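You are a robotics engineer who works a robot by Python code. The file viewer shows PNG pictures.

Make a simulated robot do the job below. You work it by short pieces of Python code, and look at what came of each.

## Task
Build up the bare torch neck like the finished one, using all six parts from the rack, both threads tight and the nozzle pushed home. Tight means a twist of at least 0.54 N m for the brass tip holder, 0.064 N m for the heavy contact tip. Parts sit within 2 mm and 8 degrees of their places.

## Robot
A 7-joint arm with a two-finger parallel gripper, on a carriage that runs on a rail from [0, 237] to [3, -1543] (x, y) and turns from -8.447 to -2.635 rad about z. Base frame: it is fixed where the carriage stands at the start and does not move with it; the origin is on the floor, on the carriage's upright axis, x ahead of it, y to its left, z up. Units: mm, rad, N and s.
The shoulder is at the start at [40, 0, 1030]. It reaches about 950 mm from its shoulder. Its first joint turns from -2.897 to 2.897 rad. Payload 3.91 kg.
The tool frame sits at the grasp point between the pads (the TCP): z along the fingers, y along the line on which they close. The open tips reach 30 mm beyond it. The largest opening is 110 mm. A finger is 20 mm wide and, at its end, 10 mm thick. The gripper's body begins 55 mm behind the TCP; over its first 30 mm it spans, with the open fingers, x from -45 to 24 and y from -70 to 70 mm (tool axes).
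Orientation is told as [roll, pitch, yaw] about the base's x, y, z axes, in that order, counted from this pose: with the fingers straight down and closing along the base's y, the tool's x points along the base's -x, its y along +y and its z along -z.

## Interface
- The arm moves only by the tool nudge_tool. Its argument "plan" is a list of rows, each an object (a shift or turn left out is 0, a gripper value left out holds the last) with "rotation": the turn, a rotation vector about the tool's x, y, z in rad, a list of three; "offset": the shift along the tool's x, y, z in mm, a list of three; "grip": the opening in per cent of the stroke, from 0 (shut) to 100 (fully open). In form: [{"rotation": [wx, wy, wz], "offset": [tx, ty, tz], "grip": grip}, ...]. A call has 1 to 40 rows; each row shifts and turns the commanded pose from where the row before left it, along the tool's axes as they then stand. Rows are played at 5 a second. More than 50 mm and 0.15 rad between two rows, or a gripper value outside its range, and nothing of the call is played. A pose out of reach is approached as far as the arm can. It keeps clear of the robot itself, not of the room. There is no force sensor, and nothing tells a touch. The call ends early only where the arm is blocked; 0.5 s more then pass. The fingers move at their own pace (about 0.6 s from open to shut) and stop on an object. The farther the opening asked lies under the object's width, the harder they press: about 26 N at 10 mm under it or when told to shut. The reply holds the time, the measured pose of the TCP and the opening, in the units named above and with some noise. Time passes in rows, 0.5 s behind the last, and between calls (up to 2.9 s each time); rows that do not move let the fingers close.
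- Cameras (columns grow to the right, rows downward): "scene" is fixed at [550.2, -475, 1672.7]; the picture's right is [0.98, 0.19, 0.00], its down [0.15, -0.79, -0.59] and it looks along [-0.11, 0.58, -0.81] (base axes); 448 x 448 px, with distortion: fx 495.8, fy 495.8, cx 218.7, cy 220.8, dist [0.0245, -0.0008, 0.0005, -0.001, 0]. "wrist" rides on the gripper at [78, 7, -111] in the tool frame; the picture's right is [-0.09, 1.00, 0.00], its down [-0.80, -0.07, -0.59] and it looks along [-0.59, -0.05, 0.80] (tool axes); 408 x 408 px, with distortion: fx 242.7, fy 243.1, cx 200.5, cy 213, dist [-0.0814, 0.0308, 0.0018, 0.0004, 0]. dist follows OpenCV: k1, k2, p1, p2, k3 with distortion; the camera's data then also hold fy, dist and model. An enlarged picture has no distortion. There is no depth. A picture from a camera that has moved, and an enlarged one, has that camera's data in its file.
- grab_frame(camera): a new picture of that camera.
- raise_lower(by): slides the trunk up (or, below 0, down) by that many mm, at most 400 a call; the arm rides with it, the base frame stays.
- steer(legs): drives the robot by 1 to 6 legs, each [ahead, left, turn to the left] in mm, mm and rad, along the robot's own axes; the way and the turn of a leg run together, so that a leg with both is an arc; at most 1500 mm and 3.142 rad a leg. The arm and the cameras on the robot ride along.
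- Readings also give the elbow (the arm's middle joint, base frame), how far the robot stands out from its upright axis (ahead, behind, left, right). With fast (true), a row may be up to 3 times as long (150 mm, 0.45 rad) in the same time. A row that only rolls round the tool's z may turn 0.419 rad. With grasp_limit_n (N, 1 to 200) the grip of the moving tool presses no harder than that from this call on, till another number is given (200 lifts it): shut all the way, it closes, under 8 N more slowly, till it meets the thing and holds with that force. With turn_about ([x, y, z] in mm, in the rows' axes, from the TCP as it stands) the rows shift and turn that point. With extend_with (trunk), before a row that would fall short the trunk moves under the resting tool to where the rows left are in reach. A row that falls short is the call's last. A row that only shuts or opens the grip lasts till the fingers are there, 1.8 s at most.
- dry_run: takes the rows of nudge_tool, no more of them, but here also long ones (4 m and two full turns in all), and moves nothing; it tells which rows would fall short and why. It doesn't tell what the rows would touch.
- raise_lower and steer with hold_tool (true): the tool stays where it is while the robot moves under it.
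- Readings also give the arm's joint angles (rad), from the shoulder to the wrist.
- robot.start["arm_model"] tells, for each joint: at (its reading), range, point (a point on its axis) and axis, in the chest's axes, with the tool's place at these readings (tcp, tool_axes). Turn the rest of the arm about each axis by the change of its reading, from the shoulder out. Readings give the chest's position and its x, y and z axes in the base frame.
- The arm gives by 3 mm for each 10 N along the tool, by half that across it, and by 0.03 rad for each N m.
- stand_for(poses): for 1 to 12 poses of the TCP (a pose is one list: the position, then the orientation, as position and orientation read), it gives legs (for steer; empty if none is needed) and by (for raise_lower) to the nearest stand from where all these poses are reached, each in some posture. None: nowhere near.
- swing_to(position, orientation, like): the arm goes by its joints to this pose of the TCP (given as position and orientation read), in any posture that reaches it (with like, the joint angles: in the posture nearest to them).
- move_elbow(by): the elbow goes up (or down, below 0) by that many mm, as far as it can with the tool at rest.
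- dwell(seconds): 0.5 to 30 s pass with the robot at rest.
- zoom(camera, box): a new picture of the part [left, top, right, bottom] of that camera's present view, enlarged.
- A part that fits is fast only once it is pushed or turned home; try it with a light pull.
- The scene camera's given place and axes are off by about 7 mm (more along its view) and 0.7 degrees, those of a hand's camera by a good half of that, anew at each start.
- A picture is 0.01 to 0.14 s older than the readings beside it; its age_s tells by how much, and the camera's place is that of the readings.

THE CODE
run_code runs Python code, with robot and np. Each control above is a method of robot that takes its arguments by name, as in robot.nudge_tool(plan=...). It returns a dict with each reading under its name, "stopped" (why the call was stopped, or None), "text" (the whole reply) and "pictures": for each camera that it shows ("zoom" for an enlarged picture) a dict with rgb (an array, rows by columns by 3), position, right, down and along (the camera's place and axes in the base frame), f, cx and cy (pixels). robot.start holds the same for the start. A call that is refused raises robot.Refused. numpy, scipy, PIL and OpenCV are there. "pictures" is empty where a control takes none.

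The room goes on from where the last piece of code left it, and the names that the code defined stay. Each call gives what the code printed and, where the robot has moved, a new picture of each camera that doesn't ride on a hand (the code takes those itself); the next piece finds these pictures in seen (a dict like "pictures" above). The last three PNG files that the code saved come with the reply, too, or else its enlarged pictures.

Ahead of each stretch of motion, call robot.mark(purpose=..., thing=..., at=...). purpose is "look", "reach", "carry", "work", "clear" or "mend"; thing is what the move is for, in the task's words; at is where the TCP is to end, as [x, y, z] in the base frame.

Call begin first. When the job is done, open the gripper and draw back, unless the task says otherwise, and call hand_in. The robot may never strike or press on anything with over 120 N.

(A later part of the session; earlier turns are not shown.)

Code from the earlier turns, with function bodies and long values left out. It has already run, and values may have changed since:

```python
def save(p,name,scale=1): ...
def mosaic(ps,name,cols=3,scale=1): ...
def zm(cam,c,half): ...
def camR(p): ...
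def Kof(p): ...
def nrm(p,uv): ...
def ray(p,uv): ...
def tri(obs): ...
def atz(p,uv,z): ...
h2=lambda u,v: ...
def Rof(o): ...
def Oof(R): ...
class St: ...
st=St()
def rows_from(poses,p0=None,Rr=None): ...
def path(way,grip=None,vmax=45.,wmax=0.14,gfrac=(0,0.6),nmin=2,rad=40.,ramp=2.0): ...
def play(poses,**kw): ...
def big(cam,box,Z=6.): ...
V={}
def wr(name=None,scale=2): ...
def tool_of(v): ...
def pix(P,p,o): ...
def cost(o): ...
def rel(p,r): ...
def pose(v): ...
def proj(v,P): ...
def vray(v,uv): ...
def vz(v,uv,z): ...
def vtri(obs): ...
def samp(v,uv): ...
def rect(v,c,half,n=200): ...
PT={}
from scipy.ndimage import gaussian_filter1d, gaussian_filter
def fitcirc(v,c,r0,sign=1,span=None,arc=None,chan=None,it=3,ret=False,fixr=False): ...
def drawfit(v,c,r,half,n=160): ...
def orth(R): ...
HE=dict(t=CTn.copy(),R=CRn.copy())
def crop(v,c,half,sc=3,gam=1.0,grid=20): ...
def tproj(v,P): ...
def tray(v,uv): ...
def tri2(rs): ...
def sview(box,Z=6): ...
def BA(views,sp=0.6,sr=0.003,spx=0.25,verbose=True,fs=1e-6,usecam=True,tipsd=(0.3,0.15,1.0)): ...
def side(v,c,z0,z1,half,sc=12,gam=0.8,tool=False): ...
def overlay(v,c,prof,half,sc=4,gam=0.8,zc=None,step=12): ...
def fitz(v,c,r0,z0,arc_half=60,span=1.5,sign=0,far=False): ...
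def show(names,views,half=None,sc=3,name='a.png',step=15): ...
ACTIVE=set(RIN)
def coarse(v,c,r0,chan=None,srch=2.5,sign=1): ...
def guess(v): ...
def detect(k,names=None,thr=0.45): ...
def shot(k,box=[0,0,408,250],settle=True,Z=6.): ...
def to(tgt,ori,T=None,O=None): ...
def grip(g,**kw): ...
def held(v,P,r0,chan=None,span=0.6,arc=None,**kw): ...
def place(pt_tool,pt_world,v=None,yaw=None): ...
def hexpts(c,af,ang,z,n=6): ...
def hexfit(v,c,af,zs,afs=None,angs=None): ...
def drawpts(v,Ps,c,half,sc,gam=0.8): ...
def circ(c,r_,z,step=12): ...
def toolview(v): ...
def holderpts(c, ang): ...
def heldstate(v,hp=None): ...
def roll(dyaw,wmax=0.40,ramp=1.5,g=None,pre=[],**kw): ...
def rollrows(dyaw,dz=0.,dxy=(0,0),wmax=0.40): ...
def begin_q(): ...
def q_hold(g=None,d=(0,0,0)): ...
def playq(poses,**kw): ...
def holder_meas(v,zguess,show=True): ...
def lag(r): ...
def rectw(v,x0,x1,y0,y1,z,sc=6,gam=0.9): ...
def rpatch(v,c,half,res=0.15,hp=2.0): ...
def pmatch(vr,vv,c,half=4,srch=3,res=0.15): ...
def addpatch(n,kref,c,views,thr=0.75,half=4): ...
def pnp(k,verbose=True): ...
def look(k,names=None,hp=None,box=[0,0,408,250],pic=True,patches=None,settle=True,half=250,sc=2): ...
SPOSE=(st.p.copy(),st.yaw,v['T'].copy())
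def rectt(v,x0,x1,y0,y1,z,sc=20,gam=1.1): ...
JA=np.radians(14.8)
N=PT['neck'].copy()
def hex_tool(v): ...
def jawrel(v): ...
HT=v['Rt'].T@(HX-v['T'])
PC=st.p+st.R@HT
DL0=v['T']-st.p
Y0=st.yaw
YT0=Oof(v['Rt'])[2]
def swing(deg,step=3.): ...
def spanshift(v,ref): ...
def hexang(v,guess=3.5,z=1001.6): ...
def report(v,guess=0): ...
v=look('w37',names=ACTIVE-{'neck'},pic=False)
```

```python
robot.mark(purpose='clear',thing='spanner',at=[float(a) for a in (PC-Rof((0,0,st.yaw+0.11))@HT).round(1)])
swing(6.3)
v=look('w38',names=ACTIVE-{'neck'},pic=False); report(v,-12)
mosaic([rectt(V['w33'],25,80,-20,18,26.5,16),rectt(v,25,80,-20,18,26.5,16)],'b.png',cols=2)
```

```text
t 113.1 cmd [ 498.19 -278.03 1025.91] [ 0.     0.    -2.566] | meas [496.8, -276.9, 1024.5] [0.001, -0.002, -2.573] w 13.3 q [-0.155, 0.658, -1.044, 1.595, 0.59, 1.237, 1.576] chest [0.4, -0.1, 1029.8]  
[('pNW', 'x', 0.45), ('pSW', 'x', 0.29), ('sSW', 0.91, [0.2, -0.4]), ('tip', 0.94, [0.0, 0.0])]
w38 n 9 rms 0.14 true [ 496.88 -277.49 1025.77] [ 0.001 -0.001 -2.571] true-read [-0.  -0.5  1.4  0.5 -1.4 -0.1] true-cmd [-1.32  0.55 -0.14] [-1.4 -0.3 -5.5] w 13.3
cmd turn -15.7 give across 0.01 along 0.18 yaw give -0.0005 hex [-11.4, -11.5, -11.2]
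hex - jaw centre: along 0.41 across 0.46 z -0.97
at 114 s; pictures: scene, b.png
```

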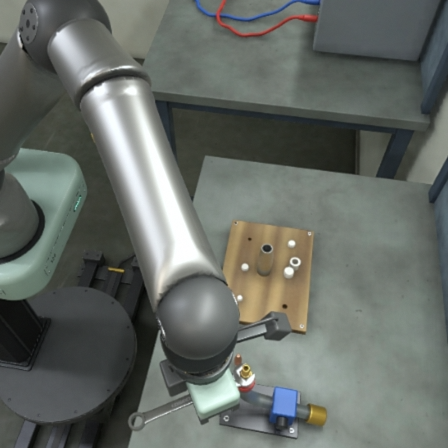

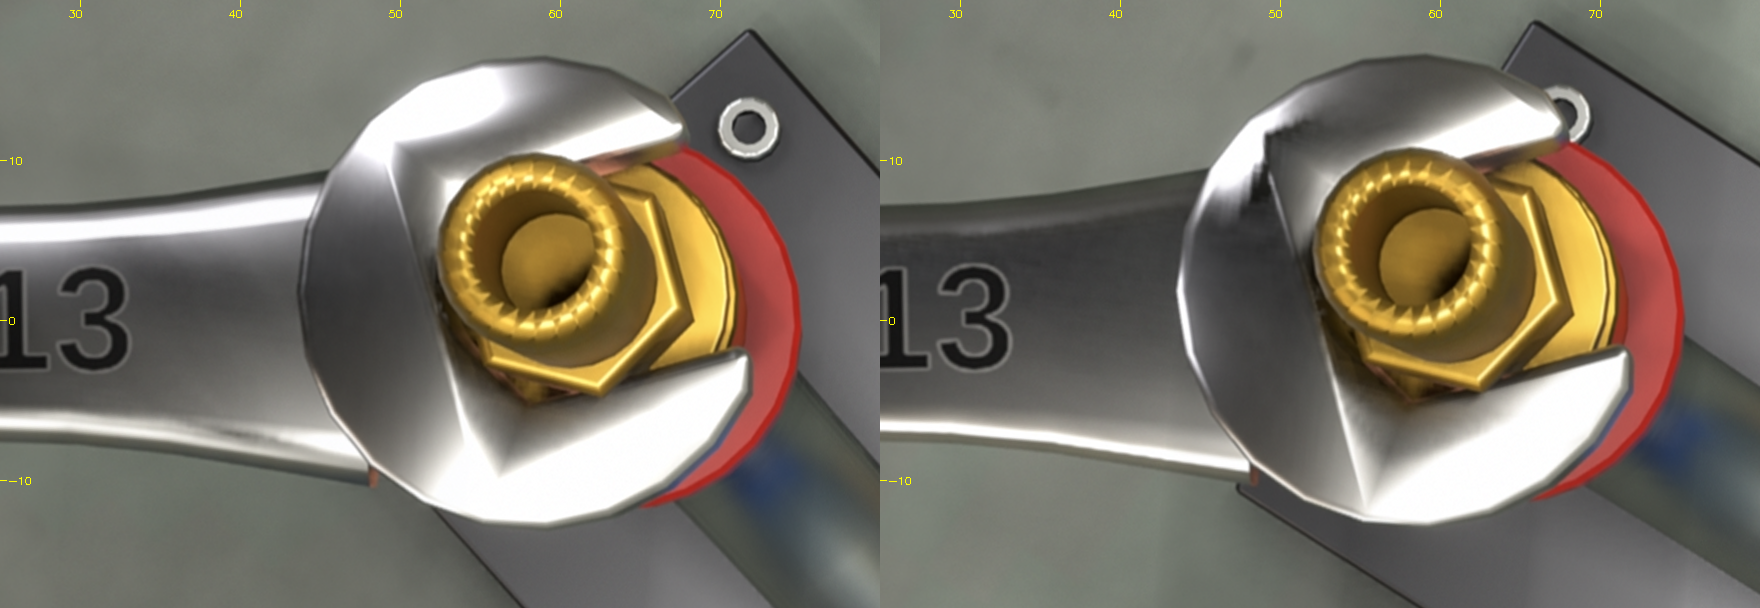

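```python
jd=st.yaw+np.pi+JA; u=np.array([np.cos(jd),np.sin(jd),0]); P0,YS,_=SPOSE
robot.mark(purpose='carry',thing='spanner',at=[529,-452.3,881.5])
a=(st.p-20*u+[0,0,0.5],(0,0,st.yaw))
ps=path([a,(st.p-45*u+[0,0,1],(0,0,st.yaw)),(P0+[-4,12,75],(0,0,YS+0.03)),(P0+[0,0,28],(0,0,YS)),(P0+[0,0,0.2],(0,0,YS))],rad=35,vmax=28,ramp=3.5)
print(len(ps),robot.dry_run(plan=rows_from(ps))['text'],[np.round(p_[0]-st.p,1).tolist() for p_ in ps[:4]])
play(ps)
v=look('w39',names=['tip'],pic=False); print('tip',v['T']+v['Rt']@HE['tip'])
save(rectw(v,480,610,-470,-430,854,10,1.0),'b.png')
```

```text
14 every row is in reach [[-2.5, -2.7, 0.1], [-9.9, -10.9, 0.4], [-22.2, -24.5, 0.7], [-22.8, -47.8, -7.3]]
t 116.9 cmd [ 529.97 -452.78  881.94] [ 0.     0.    -3.108] | meas [527.8, -453.0, 882.7] [0.0, -0.004, -3.109] w 13.3 q [0.316, 1.133, -0.934, 1.117, 0.864, 1.269, 1.934] chest [-0.3, 1.1, 1031.1]  
[]
w39 n 7 rms 0.28 true [ 527.86 -451.52  881.69] [ 0.    -0.004 -3.109] true-read [ 0.2  1.5 -0.5 -0.4  0.1  0.3] true-cmd [-2.11  1.27 -0.25] [-0.6  4.1 -0.3] w 13.3
tip [ 527.418 -451.57   850.512]
at 117 s; pictures: scene, b.png
```

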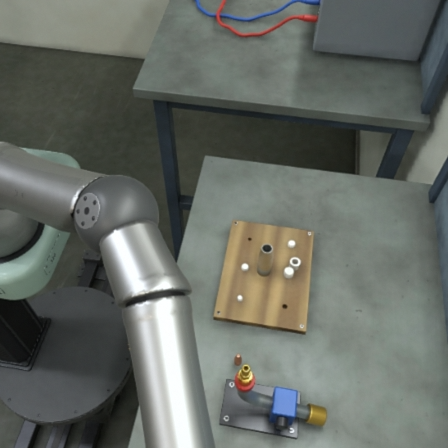

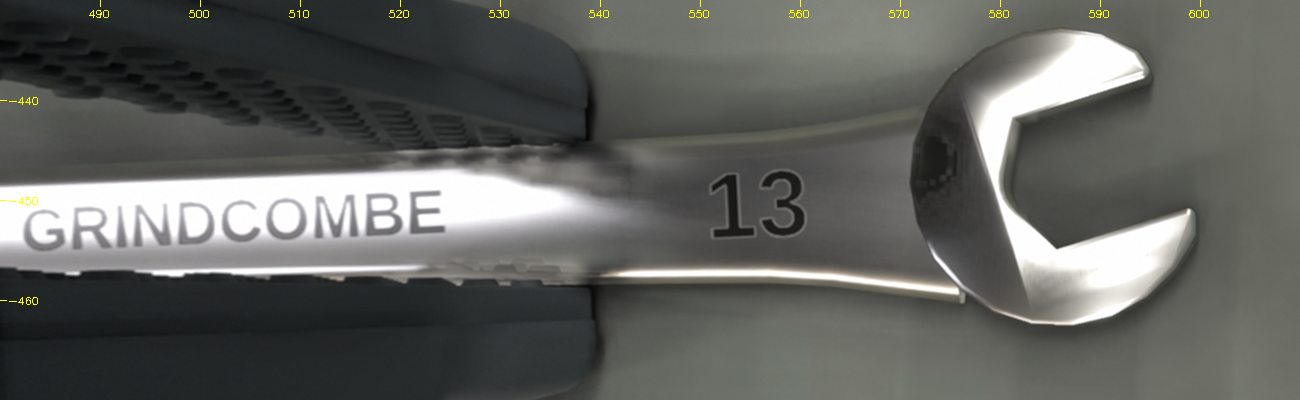

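```python
robot.mark(purpose='clear',thing='spanner',at=[528,-450,960])
grip(30)
Df=PT['diff'].copy(); print(Df)
Y=np.radians(-115)
robot.mark(purpose='reach',thing='white gas diffuser',at=[605,17,899])
ps=path([(st.p+[0,0,60],(0,0,st.yaw)),((560,-370,1095),(0,0,-2.85)),((595,-150,1095),(0,0,-2.35)),((Df[0]+1.3,Df[1]-0.7,1000),(0,0,Y)),((Df[0]+1.3,Df[1]-0.7,935),(0,0,Y))],rad=55,ramp=2.5)
print(len(ps),robot.dry_run(plan=rows_from(ps))['text'],[np.round(p_[0]).tolist() for p_ in ps])
play(ps)
v=look('w40',names=ACTIVE-{'neck'},pic=False); save(v,'a.png',0.55)
print('diff in tool',v['Rt'].T@(Df-v['T']))
save(overlay(v,Df,[(9.5,Df[2]-.3),(5.85,Df[2]),(9.5,863.4),(5.75,863.4)],120,4,1.3,step=10),'b.png')
```

```text
t 117.9 cmd [ 529.97 -452.78  881.94] [ 0.     0.    -3.108] | meas [527.7, -453.0, 882.3] [0.0, -0.004, -3.109] w 33.4 q [0.316, 1.134, -0.934, 1.119, 0.864, 1.267, 1.934] chest [-0.3, 1.1, 1031.1]  
[605.169  17.145 879.644]
18 every row is in reach [[530.0, -453.0, 891.0], [530.0, -453.0, 918.0], [534.0, -441.0, 960.0], [541.0, -422.0, 1000.0], [549.0, -401.0, 1038.0], [557.0, -375.0, 1074.0], [565.0, -337.0, 1093.0], [572.0, -293.0, 1095.0], [579.0, -249.0, 1095.0], [586.0, -205.0, 1095.0], [592.0, -161.0, 1090.0], [597.0, -119.0, 1076.0], [600.0, -80.0, 1055.0], [602.0, -42.0, 1033.0], [605.0, -5.0, 1009.0], [606.0, 16.0, 971.0], [606.0, 16.0, 944.0], [606.0, 16.0, 935.0]]
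t 121.9 cmd [606.47  16.44 935.  ] [ 0.     0.    -2.007] | meas [605.7, 18.2, 934.7] [0.001, 0.0, -2.011] w 33.4 q [-0.578, 0.775, -0.829, 1.571, 0.625, 1.079, 1.599] chest [0.7, 0.4, 1030.2]  
[('diff', 0.93, [-0.1, -0.4]), ('hN', 0.9, [-0.1, -0.4]), ('hS', 'x', 0.2), ('sNE', 0.95, [-0.2, -0.6]), ('sNW', 0.93, [0.0, -0.4]), ('sSE', 'x', 0.04)]
w40 n 4 rms 0.16 true [605.78  18.69 935.16] [ 0.002  0.001 -2.012] true-read [ 0.2  0.5  0.4  0.4 -1.3  0.9] true-cmd [-0.69  2.24  0.16] [-0.  -2.2 -4.9] w 33.4
diff in tool [-1.708 -0.004 55.515]
at 122 s; pictures: scene, a.png, b.png
```

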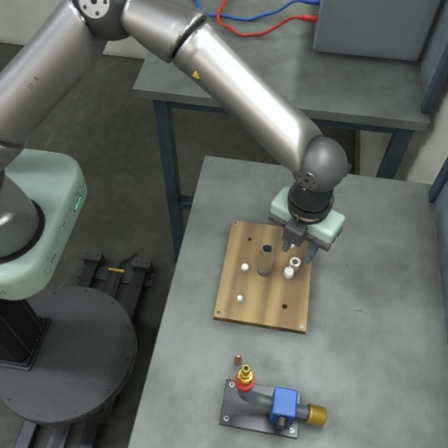

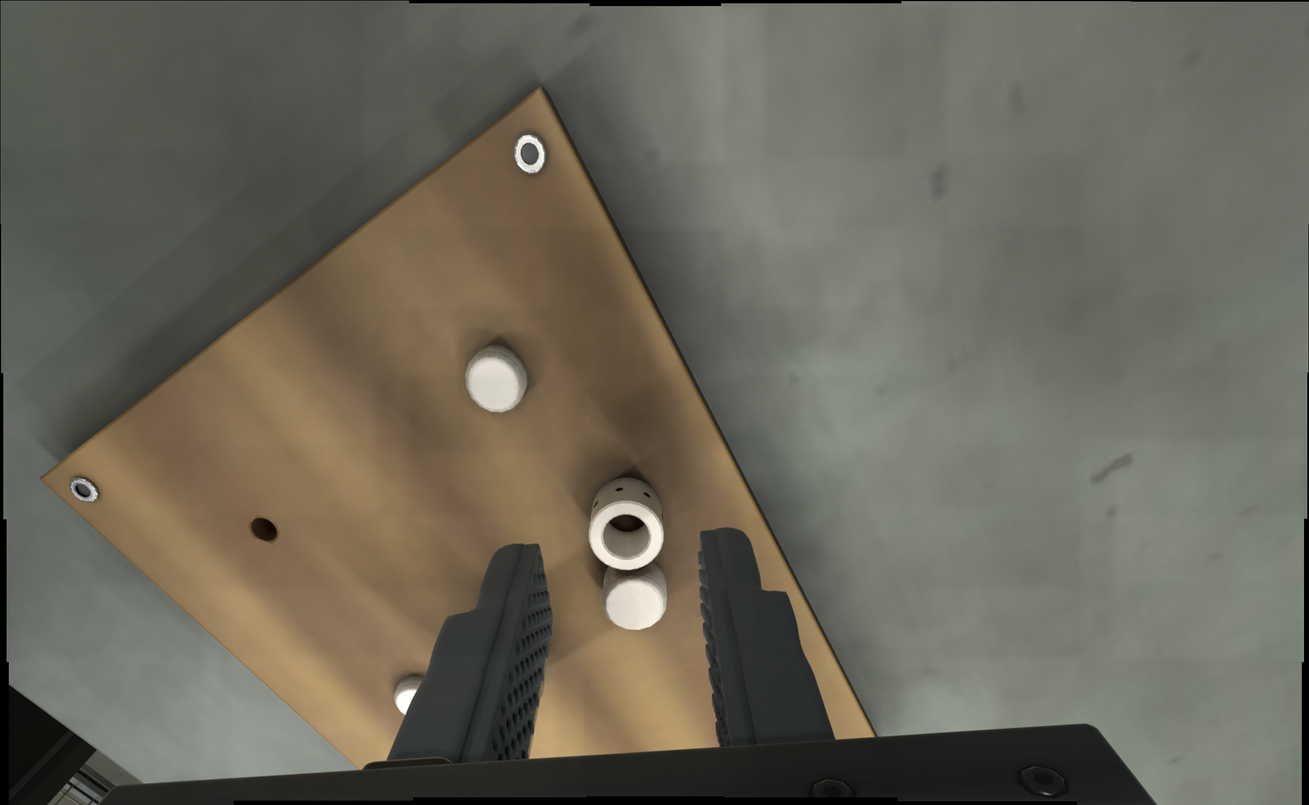

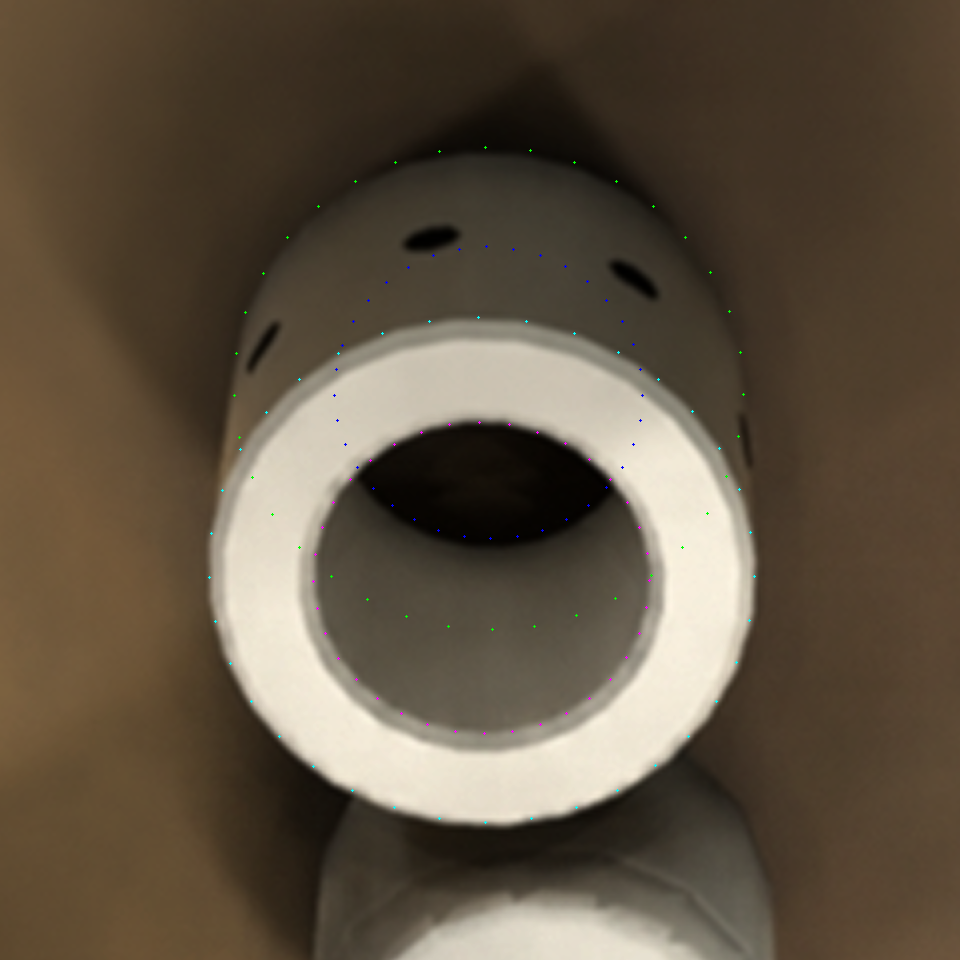

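```python
play(path([place([0,0,19.7],Df,v)],vmax=16,ramp=2.5))
v=look('w41',names=['diff','hN','sNE','sNW'],pic=False)
HELD=v['Rt'].T@(Df-v['T']); print('diff in tool',HELD)
if np.hypot(HELD[0],HELD[1])<2.5:
    grip(0,grasp_limit_n=15); ACTIVE.discard('diff')
    v=shot('w42',box=[130,110,280,240]); print(st.r['width'],held(v,HELD,5.85,span=1.2))
    save(crop(v,tproj(v,HELD),200,2,1.0),'b.png')
SH=sview([225,350,270,400],6); print('holder top, scene',fitcirc(SH,[N[0],N[1],1018.0],3.4,span=0.5))
for k in ('w31','w33','w38'): print(k,fitcirc(V[k],[N[0],N[1],1018.0],3.5,span=0.5),fitcirc(V[k],[N[0],N[1],1016.8],5.5,sign=0,span=0.4))
```

```text
t 123.8 cmd [605.82  14.9  899.18] [ 0.     0.    -2.007] | meas [606.1, 15.9, 899.3] [0.001, 0.0, -2.013] w 33.4 q [-0.553, 0.82, -0.792, 1.593, 0.66, 1.014, 1.571] chest [0.6, 0.4, 1030.2]  
[('diff', 0.89, [0.0, 0.0]), ('hN', 0.89, [-0.1, 0.0]), ('sNE', 0.94, [0.0, -0.1])]
w41 n 3 rms 0.11 true [606.11  15.74 899.61] [ 0.003  0.001 -2.012] true-read [ 0.   0.   0.1 -0.2 -1.8  0.8] true-cmd [0.29 0.84 0.42] [-0.6 -2.7 -5.1] w 33.4
diff in tool [ 0.855 -1.501 19.96 ]
t 125.5 cmd [605.82  14.9  899.18] [ 0.     0.    -2.007] | meas [606.1, 15.7, 899.5] [0.001, 0.0, -2.013] w 17.9 q [-0.553, 0.82, -0.792, 1.593, 0.66, 1.014, 1.571] chest [0.6, 0.4, 1030.2]  
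17.9 (array([ 0.248,  0.1  , 19.96 ]), np.float64(6.2326171853284995), 0.044879203534356926)
holder top, scene (array([ 546.569, -242.433, 1018.   ]), np.float64(3.473042784522651), 0.06858093044564013)
w31 (array([ 546.273, -242.501, 1018.   ]), np.float64(3.520425960130896), 0.04809954563799422) (array([ 546.54, -242.46, 1016.8 ]), np.float64(5.480897843272699), 0.026707352756421325)
w33 (array([ 546.293, -242.544, 1018.   ]), np.float64(3.5200848980687933), 0.0420678597636163) (array([ 546.601, -242.57 , 1016.8  ]), np.float64(5.52968915192452), 0.01686494216196223)
w38 (array([ 546.237, -242.543, 1018.   ]), np.float64(3.5157691075810145), 0.052118168316450816) (array([ 546.533, -242.523, 1016.8  ]), np.float64(5.531194305699668), 0.013178471024939409)
at 126 s; pictures: scene, b.png
```

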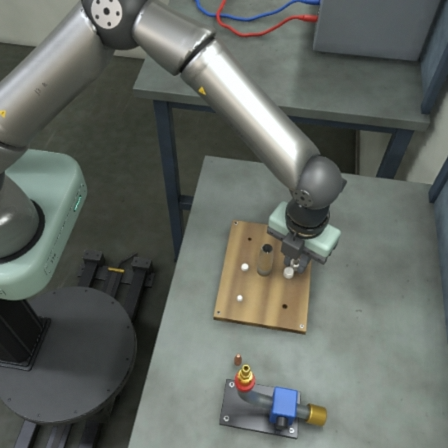

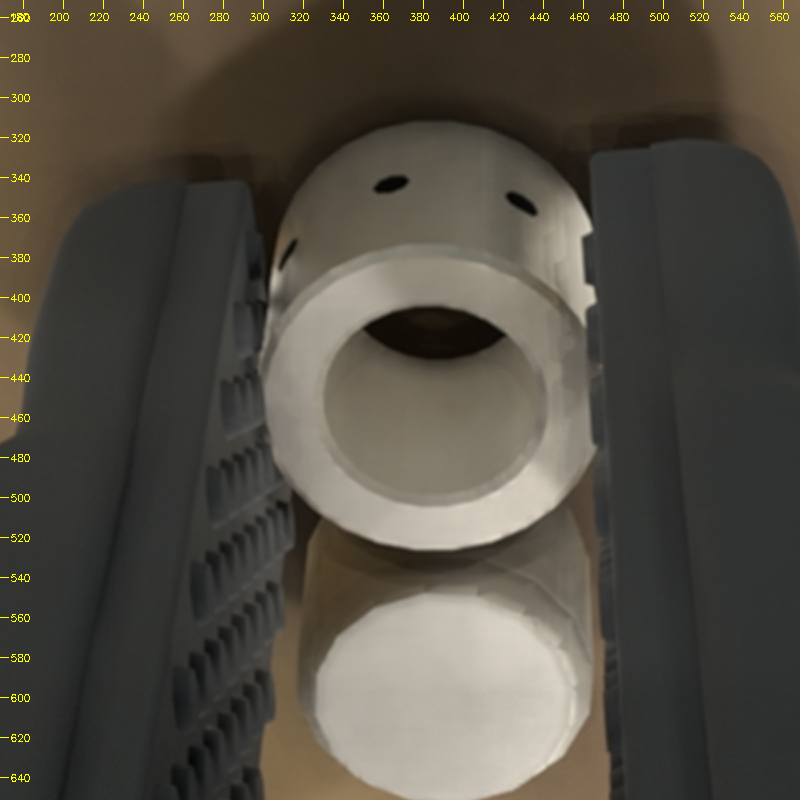

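```python
def diff_tool(v,hp):
    tv=toolview(v); c=np.array(hp)*[1,-1,-1]
    return fitcirc(tv,c-[0,0,15.8],9.5,sign=0,span=0.7,arc=[(-45,45)],fixr=True)[0],fitcirc(tv,c,9.5,sign=0,span=0.7,arc=[(130,230)],fixr=True)[0],fitcirc(tv,c,5.85,sign=1,span=0.7,arc=[(-40,40)],fixr=True)[0]
print('before',HELD,*diff_tool(V['w41'],HELD)); print('after',*diff_tool(v,[0.7,0.1,19.96]))
HELD=np.array([0.7,0.1,19.96]); RB=HELD+[0,0,16.2]; HTOP=np.array([546.5,-242.5,1018.0])
Y=-0.3; dl=np.array([-0.8,0.8,0]); tg=HTOP+[0,0,6]-Rof((0,0,Y))@RB-dl
robot.mark(purpose='carry',thing='white gas diffuser',at=[547,-242.7,1038])
ps=path([(st.p+[0,0,85],(0,0,st.yaw+0.03)),((570,-130,1110),(0,0,-0.95)),(tg+[0,0,40],(0,0,Y)),(tg,(0,0,Y))],rad=50,ramp=2.5)
print(len(ps),robot.dry_run(plan=rows_from(ps))['text'],[np.round(p_[0]).tolist() for p_ in ps])
play(ps)
v=look('w43',ACTIVE-{'neck'},RB)
print(*diff_tool(v,HELD)); print('bottom - top',v['T']+v['Rt']@RB-HTOP)
```

```text
before [ 0.855 -1.501 19.96 ] [  0.745   1.533 -35.76 ] [  0.884   1.49  -19.96 ] [  0.876   1.503 -19.96 ]
after [  0.544  -0.031 -35.76 ] [  0.68  -0.07 -19.96] [  0.673  -0.061 -19.96 ]
17 every row is in reach [[606.0, 15.0, 908.0], [606.0, 15.0, 934.0], [604.0, 8.0, 976.0], [600.0, -10.0, 1004.0], [595.0, -29.0, 1022.0], [590.0, -48.0, 1038.0], [586.0, -66.0, 1055.0], [581.0, -85.0, 1071.0], [576.0, -104.0, 1087.0], [572.0, -124.0, 1098.0], [567.0, -146.0, 1104.0], [563.0, -168.0, 1106.0], [558.0, -191.0, 1105.0], [554.0, -215.0, 1102.0], [549.0, -238.0, 1092.0], [548.0, -244.0, 1069.0], [548.0, -244.0, 1060.0]]
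t 129.7 cmd [ 547.94 -243.6  1060.16] [ 0.   0.  -0.3] | meas [546.3, -241.7, 1060.1] [0.001, 0.0, -0.301] w 17.9 q [0.051, 0.543, -0.592, 1.424, 0.305, 1.267, -0.365] chest [0.6, 0.4, 1030.5]  
[('hS', 0.9, [-0.9, 0.6]), ('pNE', 0.95, [-0.7, 0.9]), ('pNW', 0.96, [-0.7, 0.8]), ('pSE', 'x', 0.23), ('pSW', 0.94, [-0.6, 0.9]), ('sSE', 0.93, [-0.9, 0.7]), ('sSW', 0.95, [-0.6, 0.5]), ('tip', 0.95, [-0.7, 0.8])]
w43 n 13 rms 0.09 true [ 547.21 -242.41 1061.11] [ 0.001  0.001 -0.304] true-read [ 0.8 -0.9  0.5  0.5  1.3 -0.7] true-cmd [-0.73  1.19  0.95] [ 1.4  1.  -3.7] w 17.9
[  0.542  -0.037 -35.76 ] [  0.865   0.069 -19.96 ] [  0.974   0.061 -19.96 ]
bottom - top [0.03  0.443 6.954]
at 130 s; pictures: scene, b.png
```

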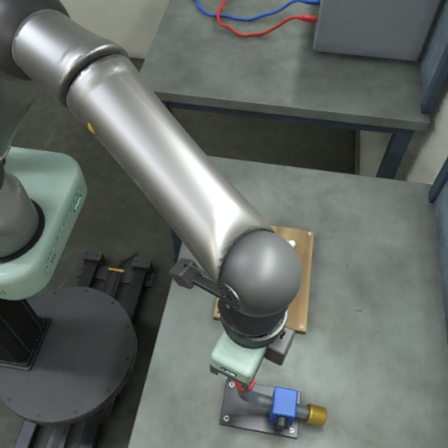

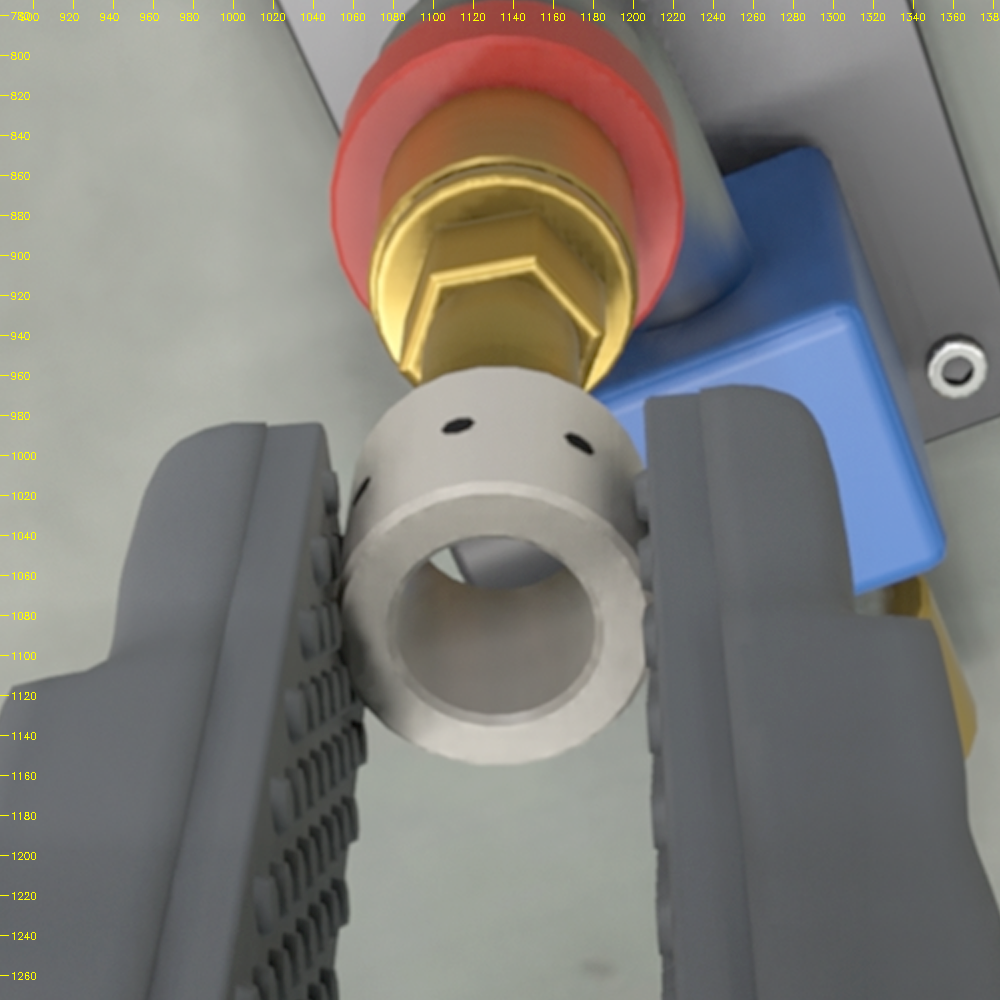

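```python
RB=np.array([0.66,0.05,36.16])
play(path([place(RB,HTOP+[0,0,2.5],v),place(RB,[HTOP[0],HTOP[1],1001.9-1.0],v)],vmax=3.8,rad=1,ramp=1.))
v=look('w44',ACTIVE-{'neck'},RB)
print(*diff_tool(v,HELD)); print('bottom',v['T']+v['Rt']@RB)
```

```text
t 132.1 cmd [ 547.89 -243.99 1036.11] [ 0.   0.  -0.3] | meas [547.7, -243.2, 1037.4] [0.001, -0.001, -0.303] w 17.9 q [0.056, 0.56, -0.579, 1.463, 0.316, 1.213, -0.374] chest [0.4, 0.5, 1030.6]  
[('hS', 0.9, [0.4, 0.2]), ('pNE', 0.94, [0.7, 0.2]), ('pNW', 0.94, [0.5, 0.0]), ('pSE', 0.48, [2.1, -0.8]), ('pSW', 0.94, [0.7, 0.1]), ('sSE', 0.93, [0.4, 0.2]), ('tip', 0.95, [0.5, 0.1])]
w44 n 12 rms 1.28 true [ 547.36 -243.21 1037.45] [ 0.001  0.001 -0.304] true-read [-0.3 -0.1  0.1  0.1  1.7 -1.3] true-cmd [-0.53  0.78  1.35] [ 0.7  0.4 -4.3] w 17.9
[  0.548  -0.026 -35.76 ] [  0.857   0.093 -19.96 ] [  0.947   0.002 -19.96 ]
bottom [ 546.728 -242.939 1001.295]
at 133 s; pictures: scene, b.png
```

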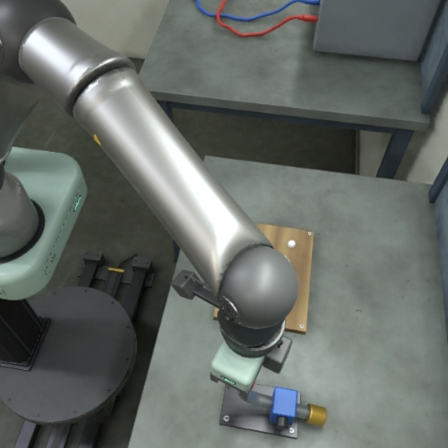

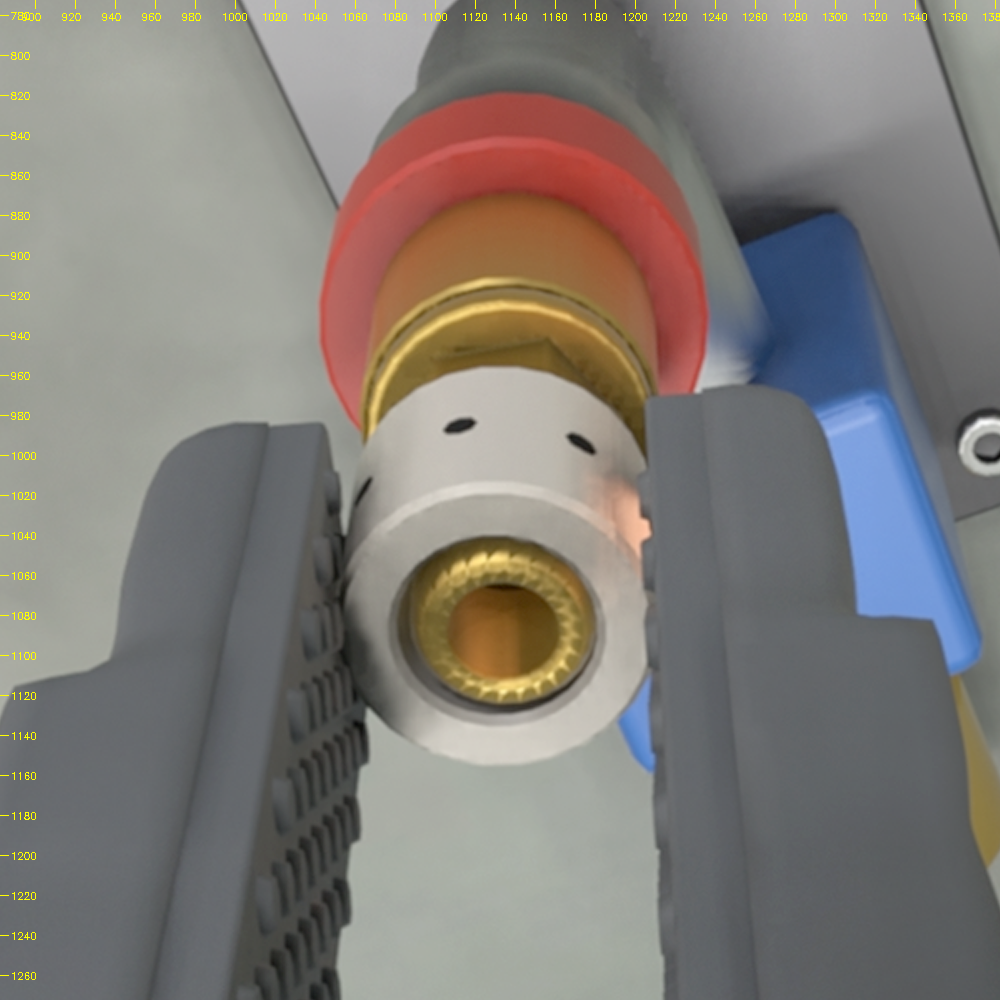

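```python
SG=sview([150,250,320,410],4)
def box_edges(x0,x1,y0,y1,z0,z1,n=14):
    c=[np.array([x,y,z]) for x in(x0,x1) for y in(y0,y1) for z in(z0,z1)]
    return np.concatenate([np.linspace(a,b,n) for i,a in enumerate(c) for b in c[i+1:] if (a!=b).sum()==1])
tw=lambda P:v['T']+P@v['Rt'].T
im=drawpts(SG,[tw(box_edges(-24,24,-70,70,-55,-75)),tw(box_edges(-30,30,-70,70,-75,-135)),tw(box_edges(-48,-30,-25,25,-75,-125)),tw(box_edges(78,100,-5,25,-112,-140,6))],tw(np.array([[15,0,-90.]]))[0],310,2,0.7)
save(im,'a.png')
```

```text
at 133 s; pictures: a.png
```

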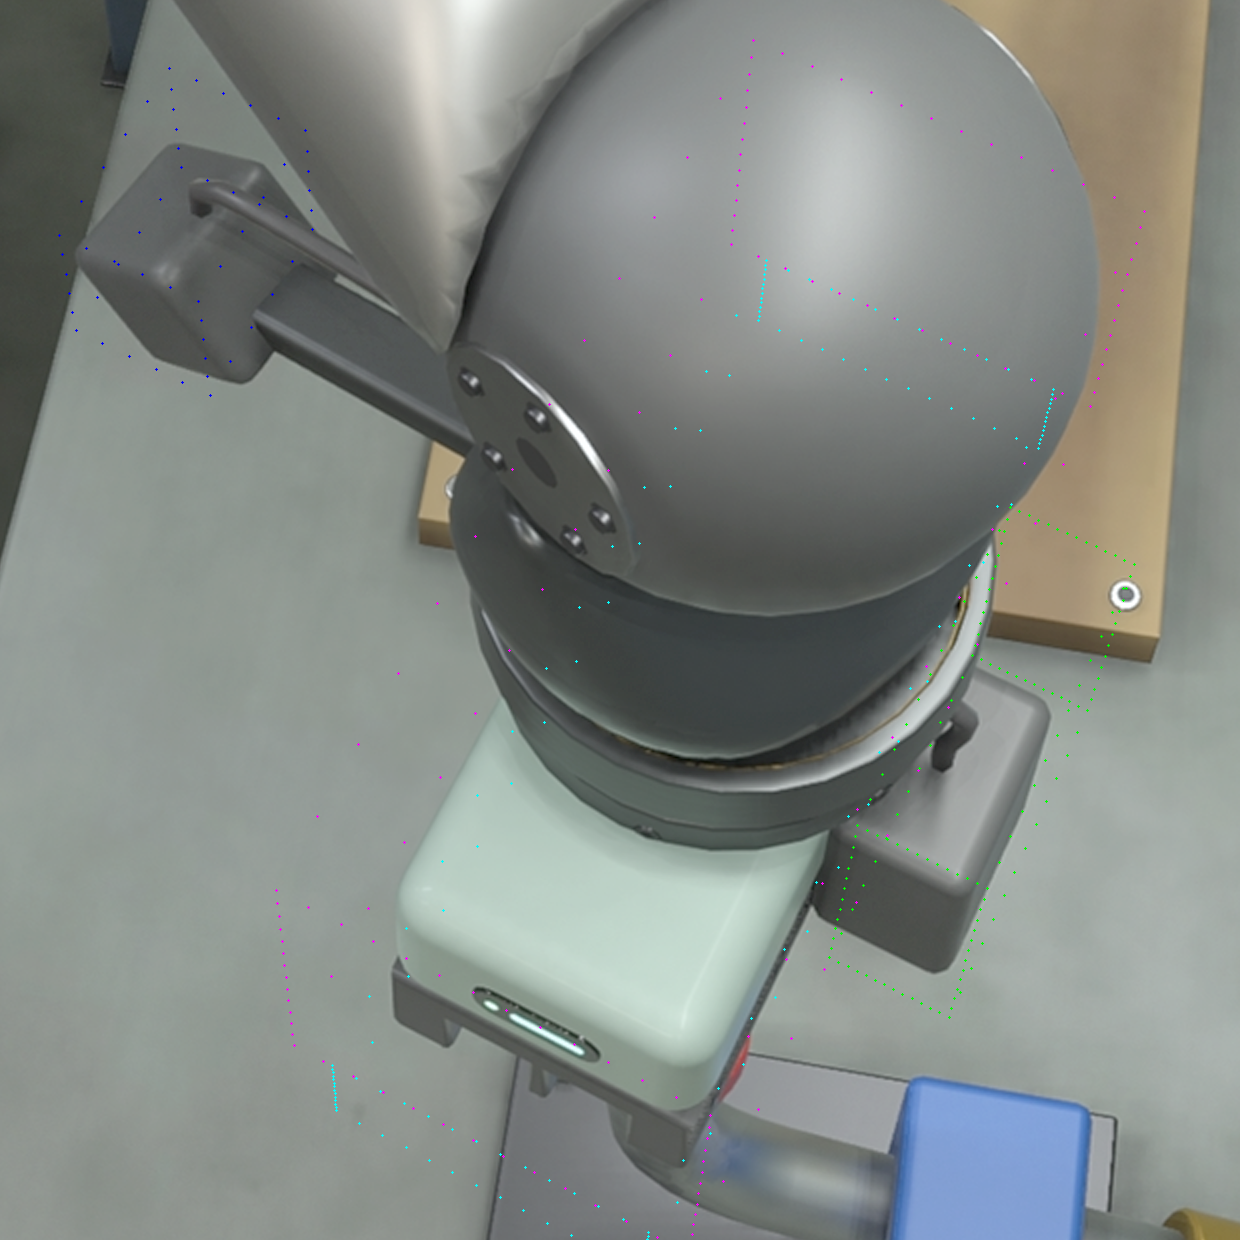

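```python
robot.mark(purpose='clear',thing='white gas diffuser',at=[547,-243,1066])
grip(27)
Tp=PT['tip'].copy(); print(Tp); Y=1.33
robot.mark(purpose='reach',thing='heavy contact tip',at=[530,-178,891])
ps=path([(st.p+[0,0,34],(0,0,0.0)),((Tp[0]+2,Tp[1]-6,1060),(0,0,0.85)),((Tp[0]+0.7,Tp[1]-0.9,985),(0,0,Y)),((Tp[0]+0.7,Tp[1]-0.9,932),(0,0,Y))],rad=14,ramp=2.,vmax=35,wmax=0.145)
print(len(ps),robot.dry_run(plan=rows_from(ps))['text'],[np.round(p_[0]).tolist() for p_ in ps])
play(ps)
v=look('w45',names=ACTIVE-{'neck','pSE'},pic=False); save(v,'a.png',0.55)
print('tip in tool',v['Rt'].T@(Tp-v['T']),'torch in tool',v['Rt'].T@(HTOP-v['T']))
pr=[(2.4,Tp[2]),(6,870),(6,857.8),(3,849.5)]
mosaic([overlay(V[k],Tp,pr,hf,sc,0.7,step=10) for k,hf,sc in (('w45',110,3),('w31',80,4),('w26',80,4),('w0',55,6))],'b.png',cols=2)
```

```text
t 133.2 cmd [ 547.89 -243.99 1036.11] [ 0.   0.  -0.3] | meas [545.9, -243.5, 1035.4] [0.001, -0.001, -0.303] w 29.3 q [0.054, 0.56, -0.579, 1.466, 0.316, 1.21, -0.374] chest [0.5, 0.4, 1030.5]  
[ 530.225 -178.009  887.534]
15 every row is in reach [[548.0, -244.0, 1040.0], [548.0, -244.0, 1052.0], [547.0, -242.0, 1064.0], [546.0, -235.0, 1068.0], [543.0, -225.0, 1067.0], [540.0, -216.0, 1065.0], [538.0, -206.0, 1064.0], [535.0, -196.0, 1062.0], [533.0, -187.0, 1057.0], [532.0, -183.0, 1042.0], [532.0, -181.0, 1020.0], [531.0, -180.0, 998.0], [531.0, -179.0, 966.0], [531.0, -179.0, 940.0], [531.0, -179.0, 932.0]]
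t 136.7 cmd [ 530.92 -178.91  932.  ] [0.   0.   1.33] | meas [530.5, -176.4, 930.4] [0.0, -0.001, 1.329] w 29.3 q [0.175, 0.531, -0.227, 1.752, 0.15, 0.876, -1.796] chest [0.4, 0.4, 1029.9]  
[('pNE', 'x', 0.14), ('pNW', 0.9, [0.5, -0.1]), ('pSW', 0.94, [0.5, 0.1]), ('sSE', 'x', 0.19), ('sSW', 0.93, [0.5, -0.9]), ('tip', 0.96, [0.4, -0.5])]
w45 n 4 rms 0.11 true [ 530.07 -176.44  931.66] [ 0.    -0.001  1.328] true-read [-0.5 -0.   1.1  0.3  0.3 -1.4] true-cmd [-0.85  2.46 -0.34] [ 1.2  0.1 -2.4] w 29.3
tip in tool [ 1.534 -0.54  44.125] torch in tool [ 60.054 -31.817 -86.422]
at 137 s; pictures: scene, a.png, b.png
```

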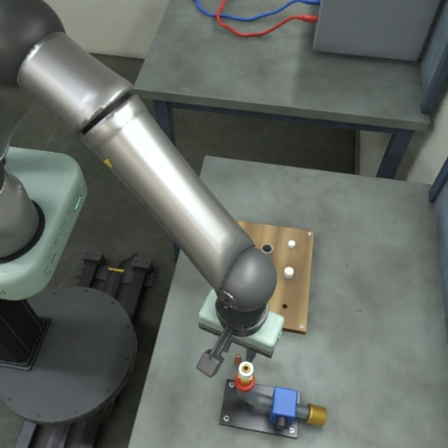

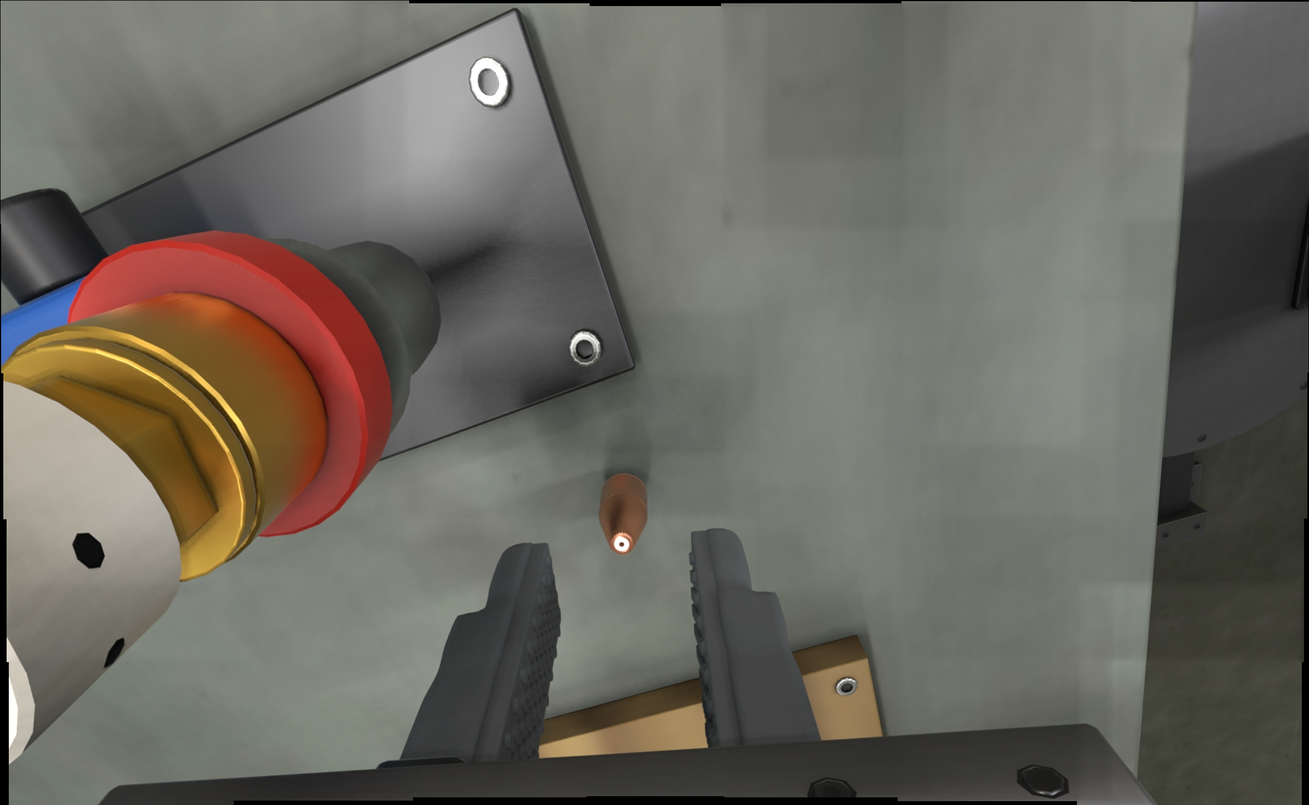

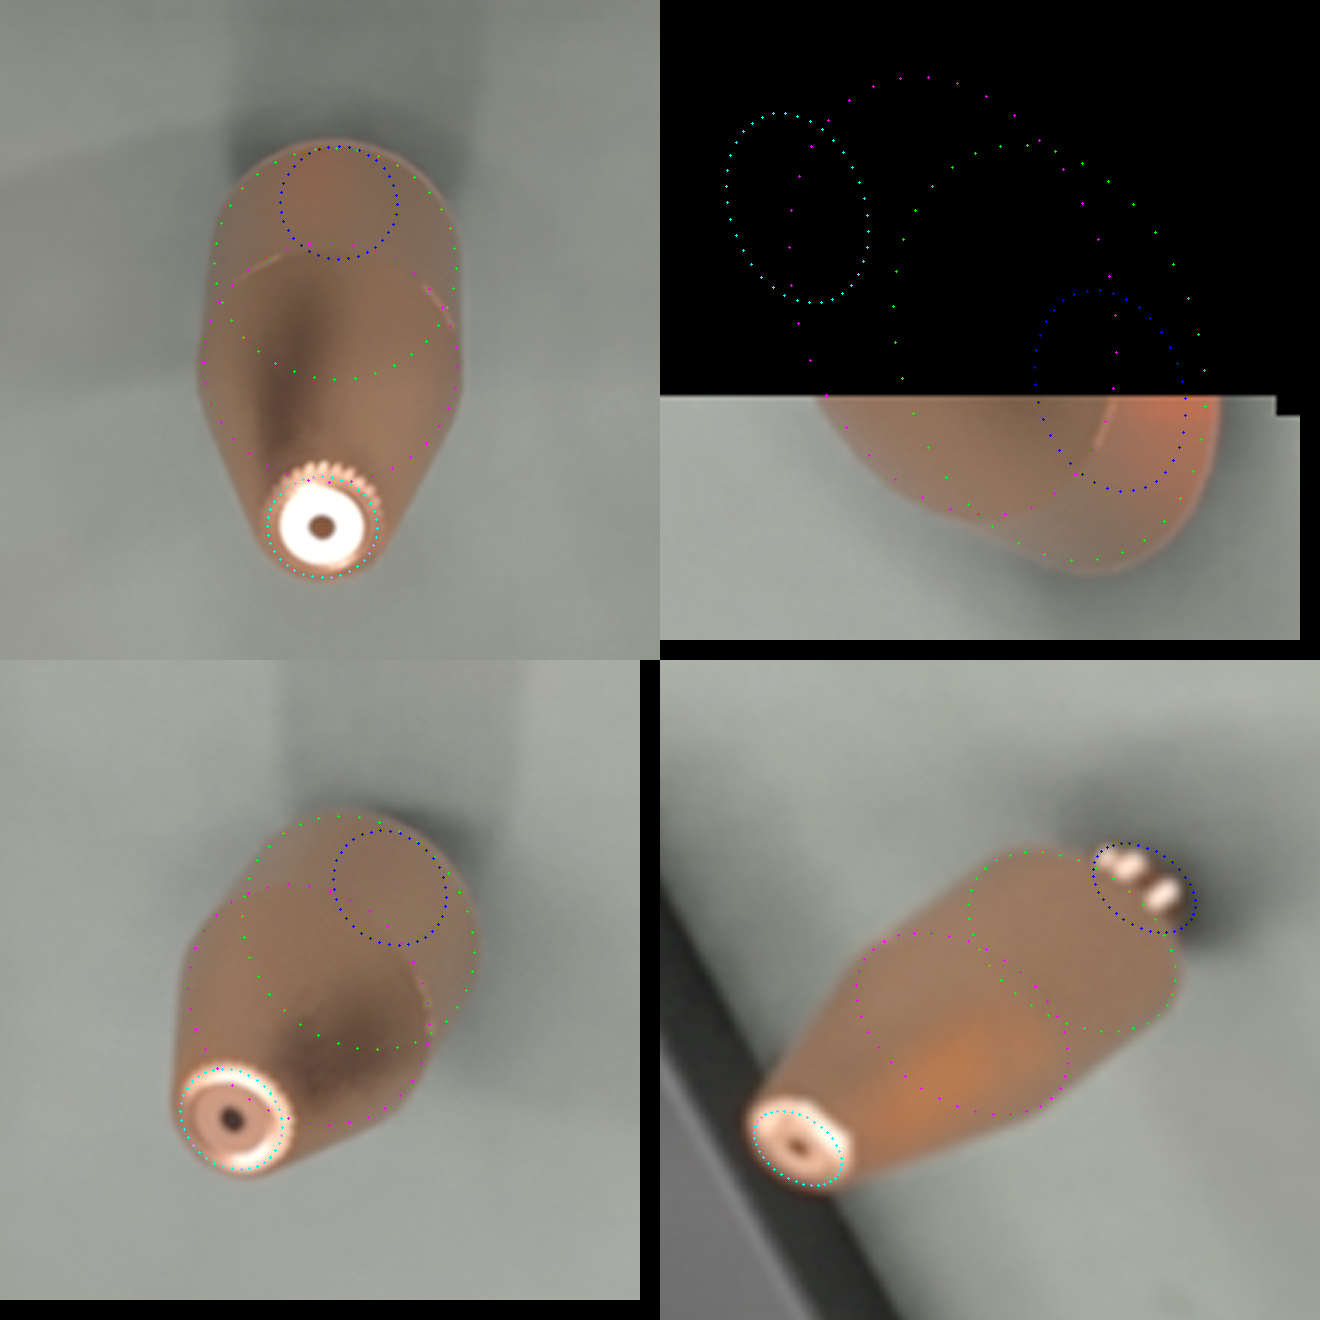

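```python
a=place([0,0,3.6],Tp,v); a=(a[0]+[-0.2,0.5,0],a[1])
play(path([a],vmax=14,ramp=2.5,grip=21))
v=look('w46',names=['pNW','pSW','sSW','tip'],hp=[0,0,20],half=200)
HELD=v['Rt'].T@(Tp-v['T']); print('tip in tool',HELD)
```

```text
t 138.5 cmd [ 530.88 -179.98  891.47] [0.   0.   1.33] | meas [529.2, -178.0, 891.4] [0.004, -0.002, 1.328] w 23.1 q [0.192, 0.595, -0.208, 1.773, 0.164, 0.794, -1.808] chest [0.6, 0.4, 1029.9]  
[('pNW', 0.81, [-1.1, 0.4]), ('pSW', 0.94, [-1.0, 0.4]), ('sSW', 'x', 0.07), ('tip', 0.9, [-1.1, 0.3])]
w46 n 3 rms 0.23 true [ 530.33 -178.38  891.76] [ 0.003 -0.002  1.328] true-read [ 1.  -0.4  0.2  0.  -0.1 -0. ] true-cmd [-0.55  1.6   0.29] [ 2.7  2.3 -2. ] w 23.1
tip in tool [-0.326  0.176  4.23 ]
at 139 s; pictures: scene, b.png
```

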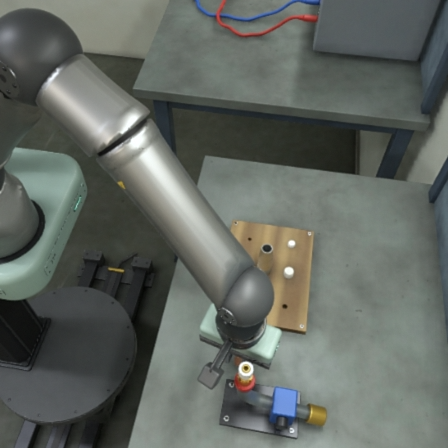

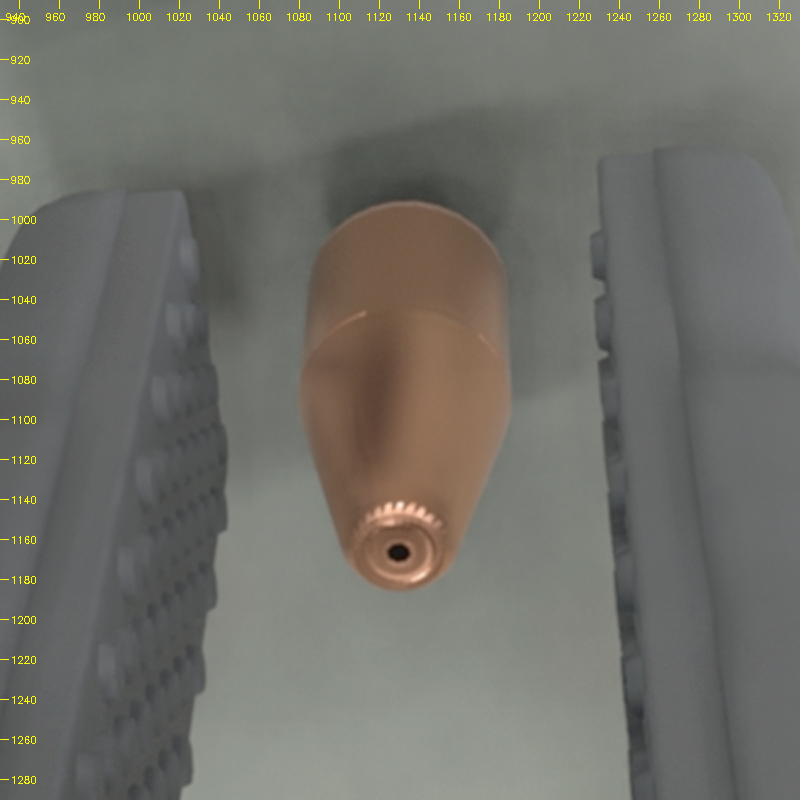

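```python
def tip_tool(v,hp):
    tv=toolview(v); c=np.array(hp)*[1,-1,-1]
    c0,_=coarse(tv,c,0.55,srch=1.8); top=fitcirc(tv,c0,0.55,span=0.25)[0]
    bot=fitcirc(tv,c-[0,0,30.0],6.2,sign=0,span=0.7,arc=[(-50,50)],fixr=True)[0]
    return top*[1,-1,-1],bot*[1,-1,-1]
print('before',*tip_tool(v,HELD))
grip(0,grasp_limit_n=22); ACTIVE.discard('tip')
v=shot('w47',box=[130,110,280,240]); print(st.r['width'],*tip_tool(v,HELD))
save(crop(v,tproj(v,[0,0,20]),200,2,0.7),'b.png')
```

```text
before [-0.298  0.177  4.23 ] [-0.115  0.12  34.23 ]
t 139.8 cmd [ 530.88 -179.98  891.47] [0.   0.   1.33] | meas [529.3, -178.0, 891.5] [0.003, -0.002, 1.328] w 11.3 q [0.192, 0.593, -0.208, 1.773, 0.164, 0.792, -1.808] chest [0.6, 0.4, 1029.9]  
11.3 [-0.372  0.089  4.23 ] [-0.182  0.039 34.23 ]
at 140 s; pictures: scene, b.png
```

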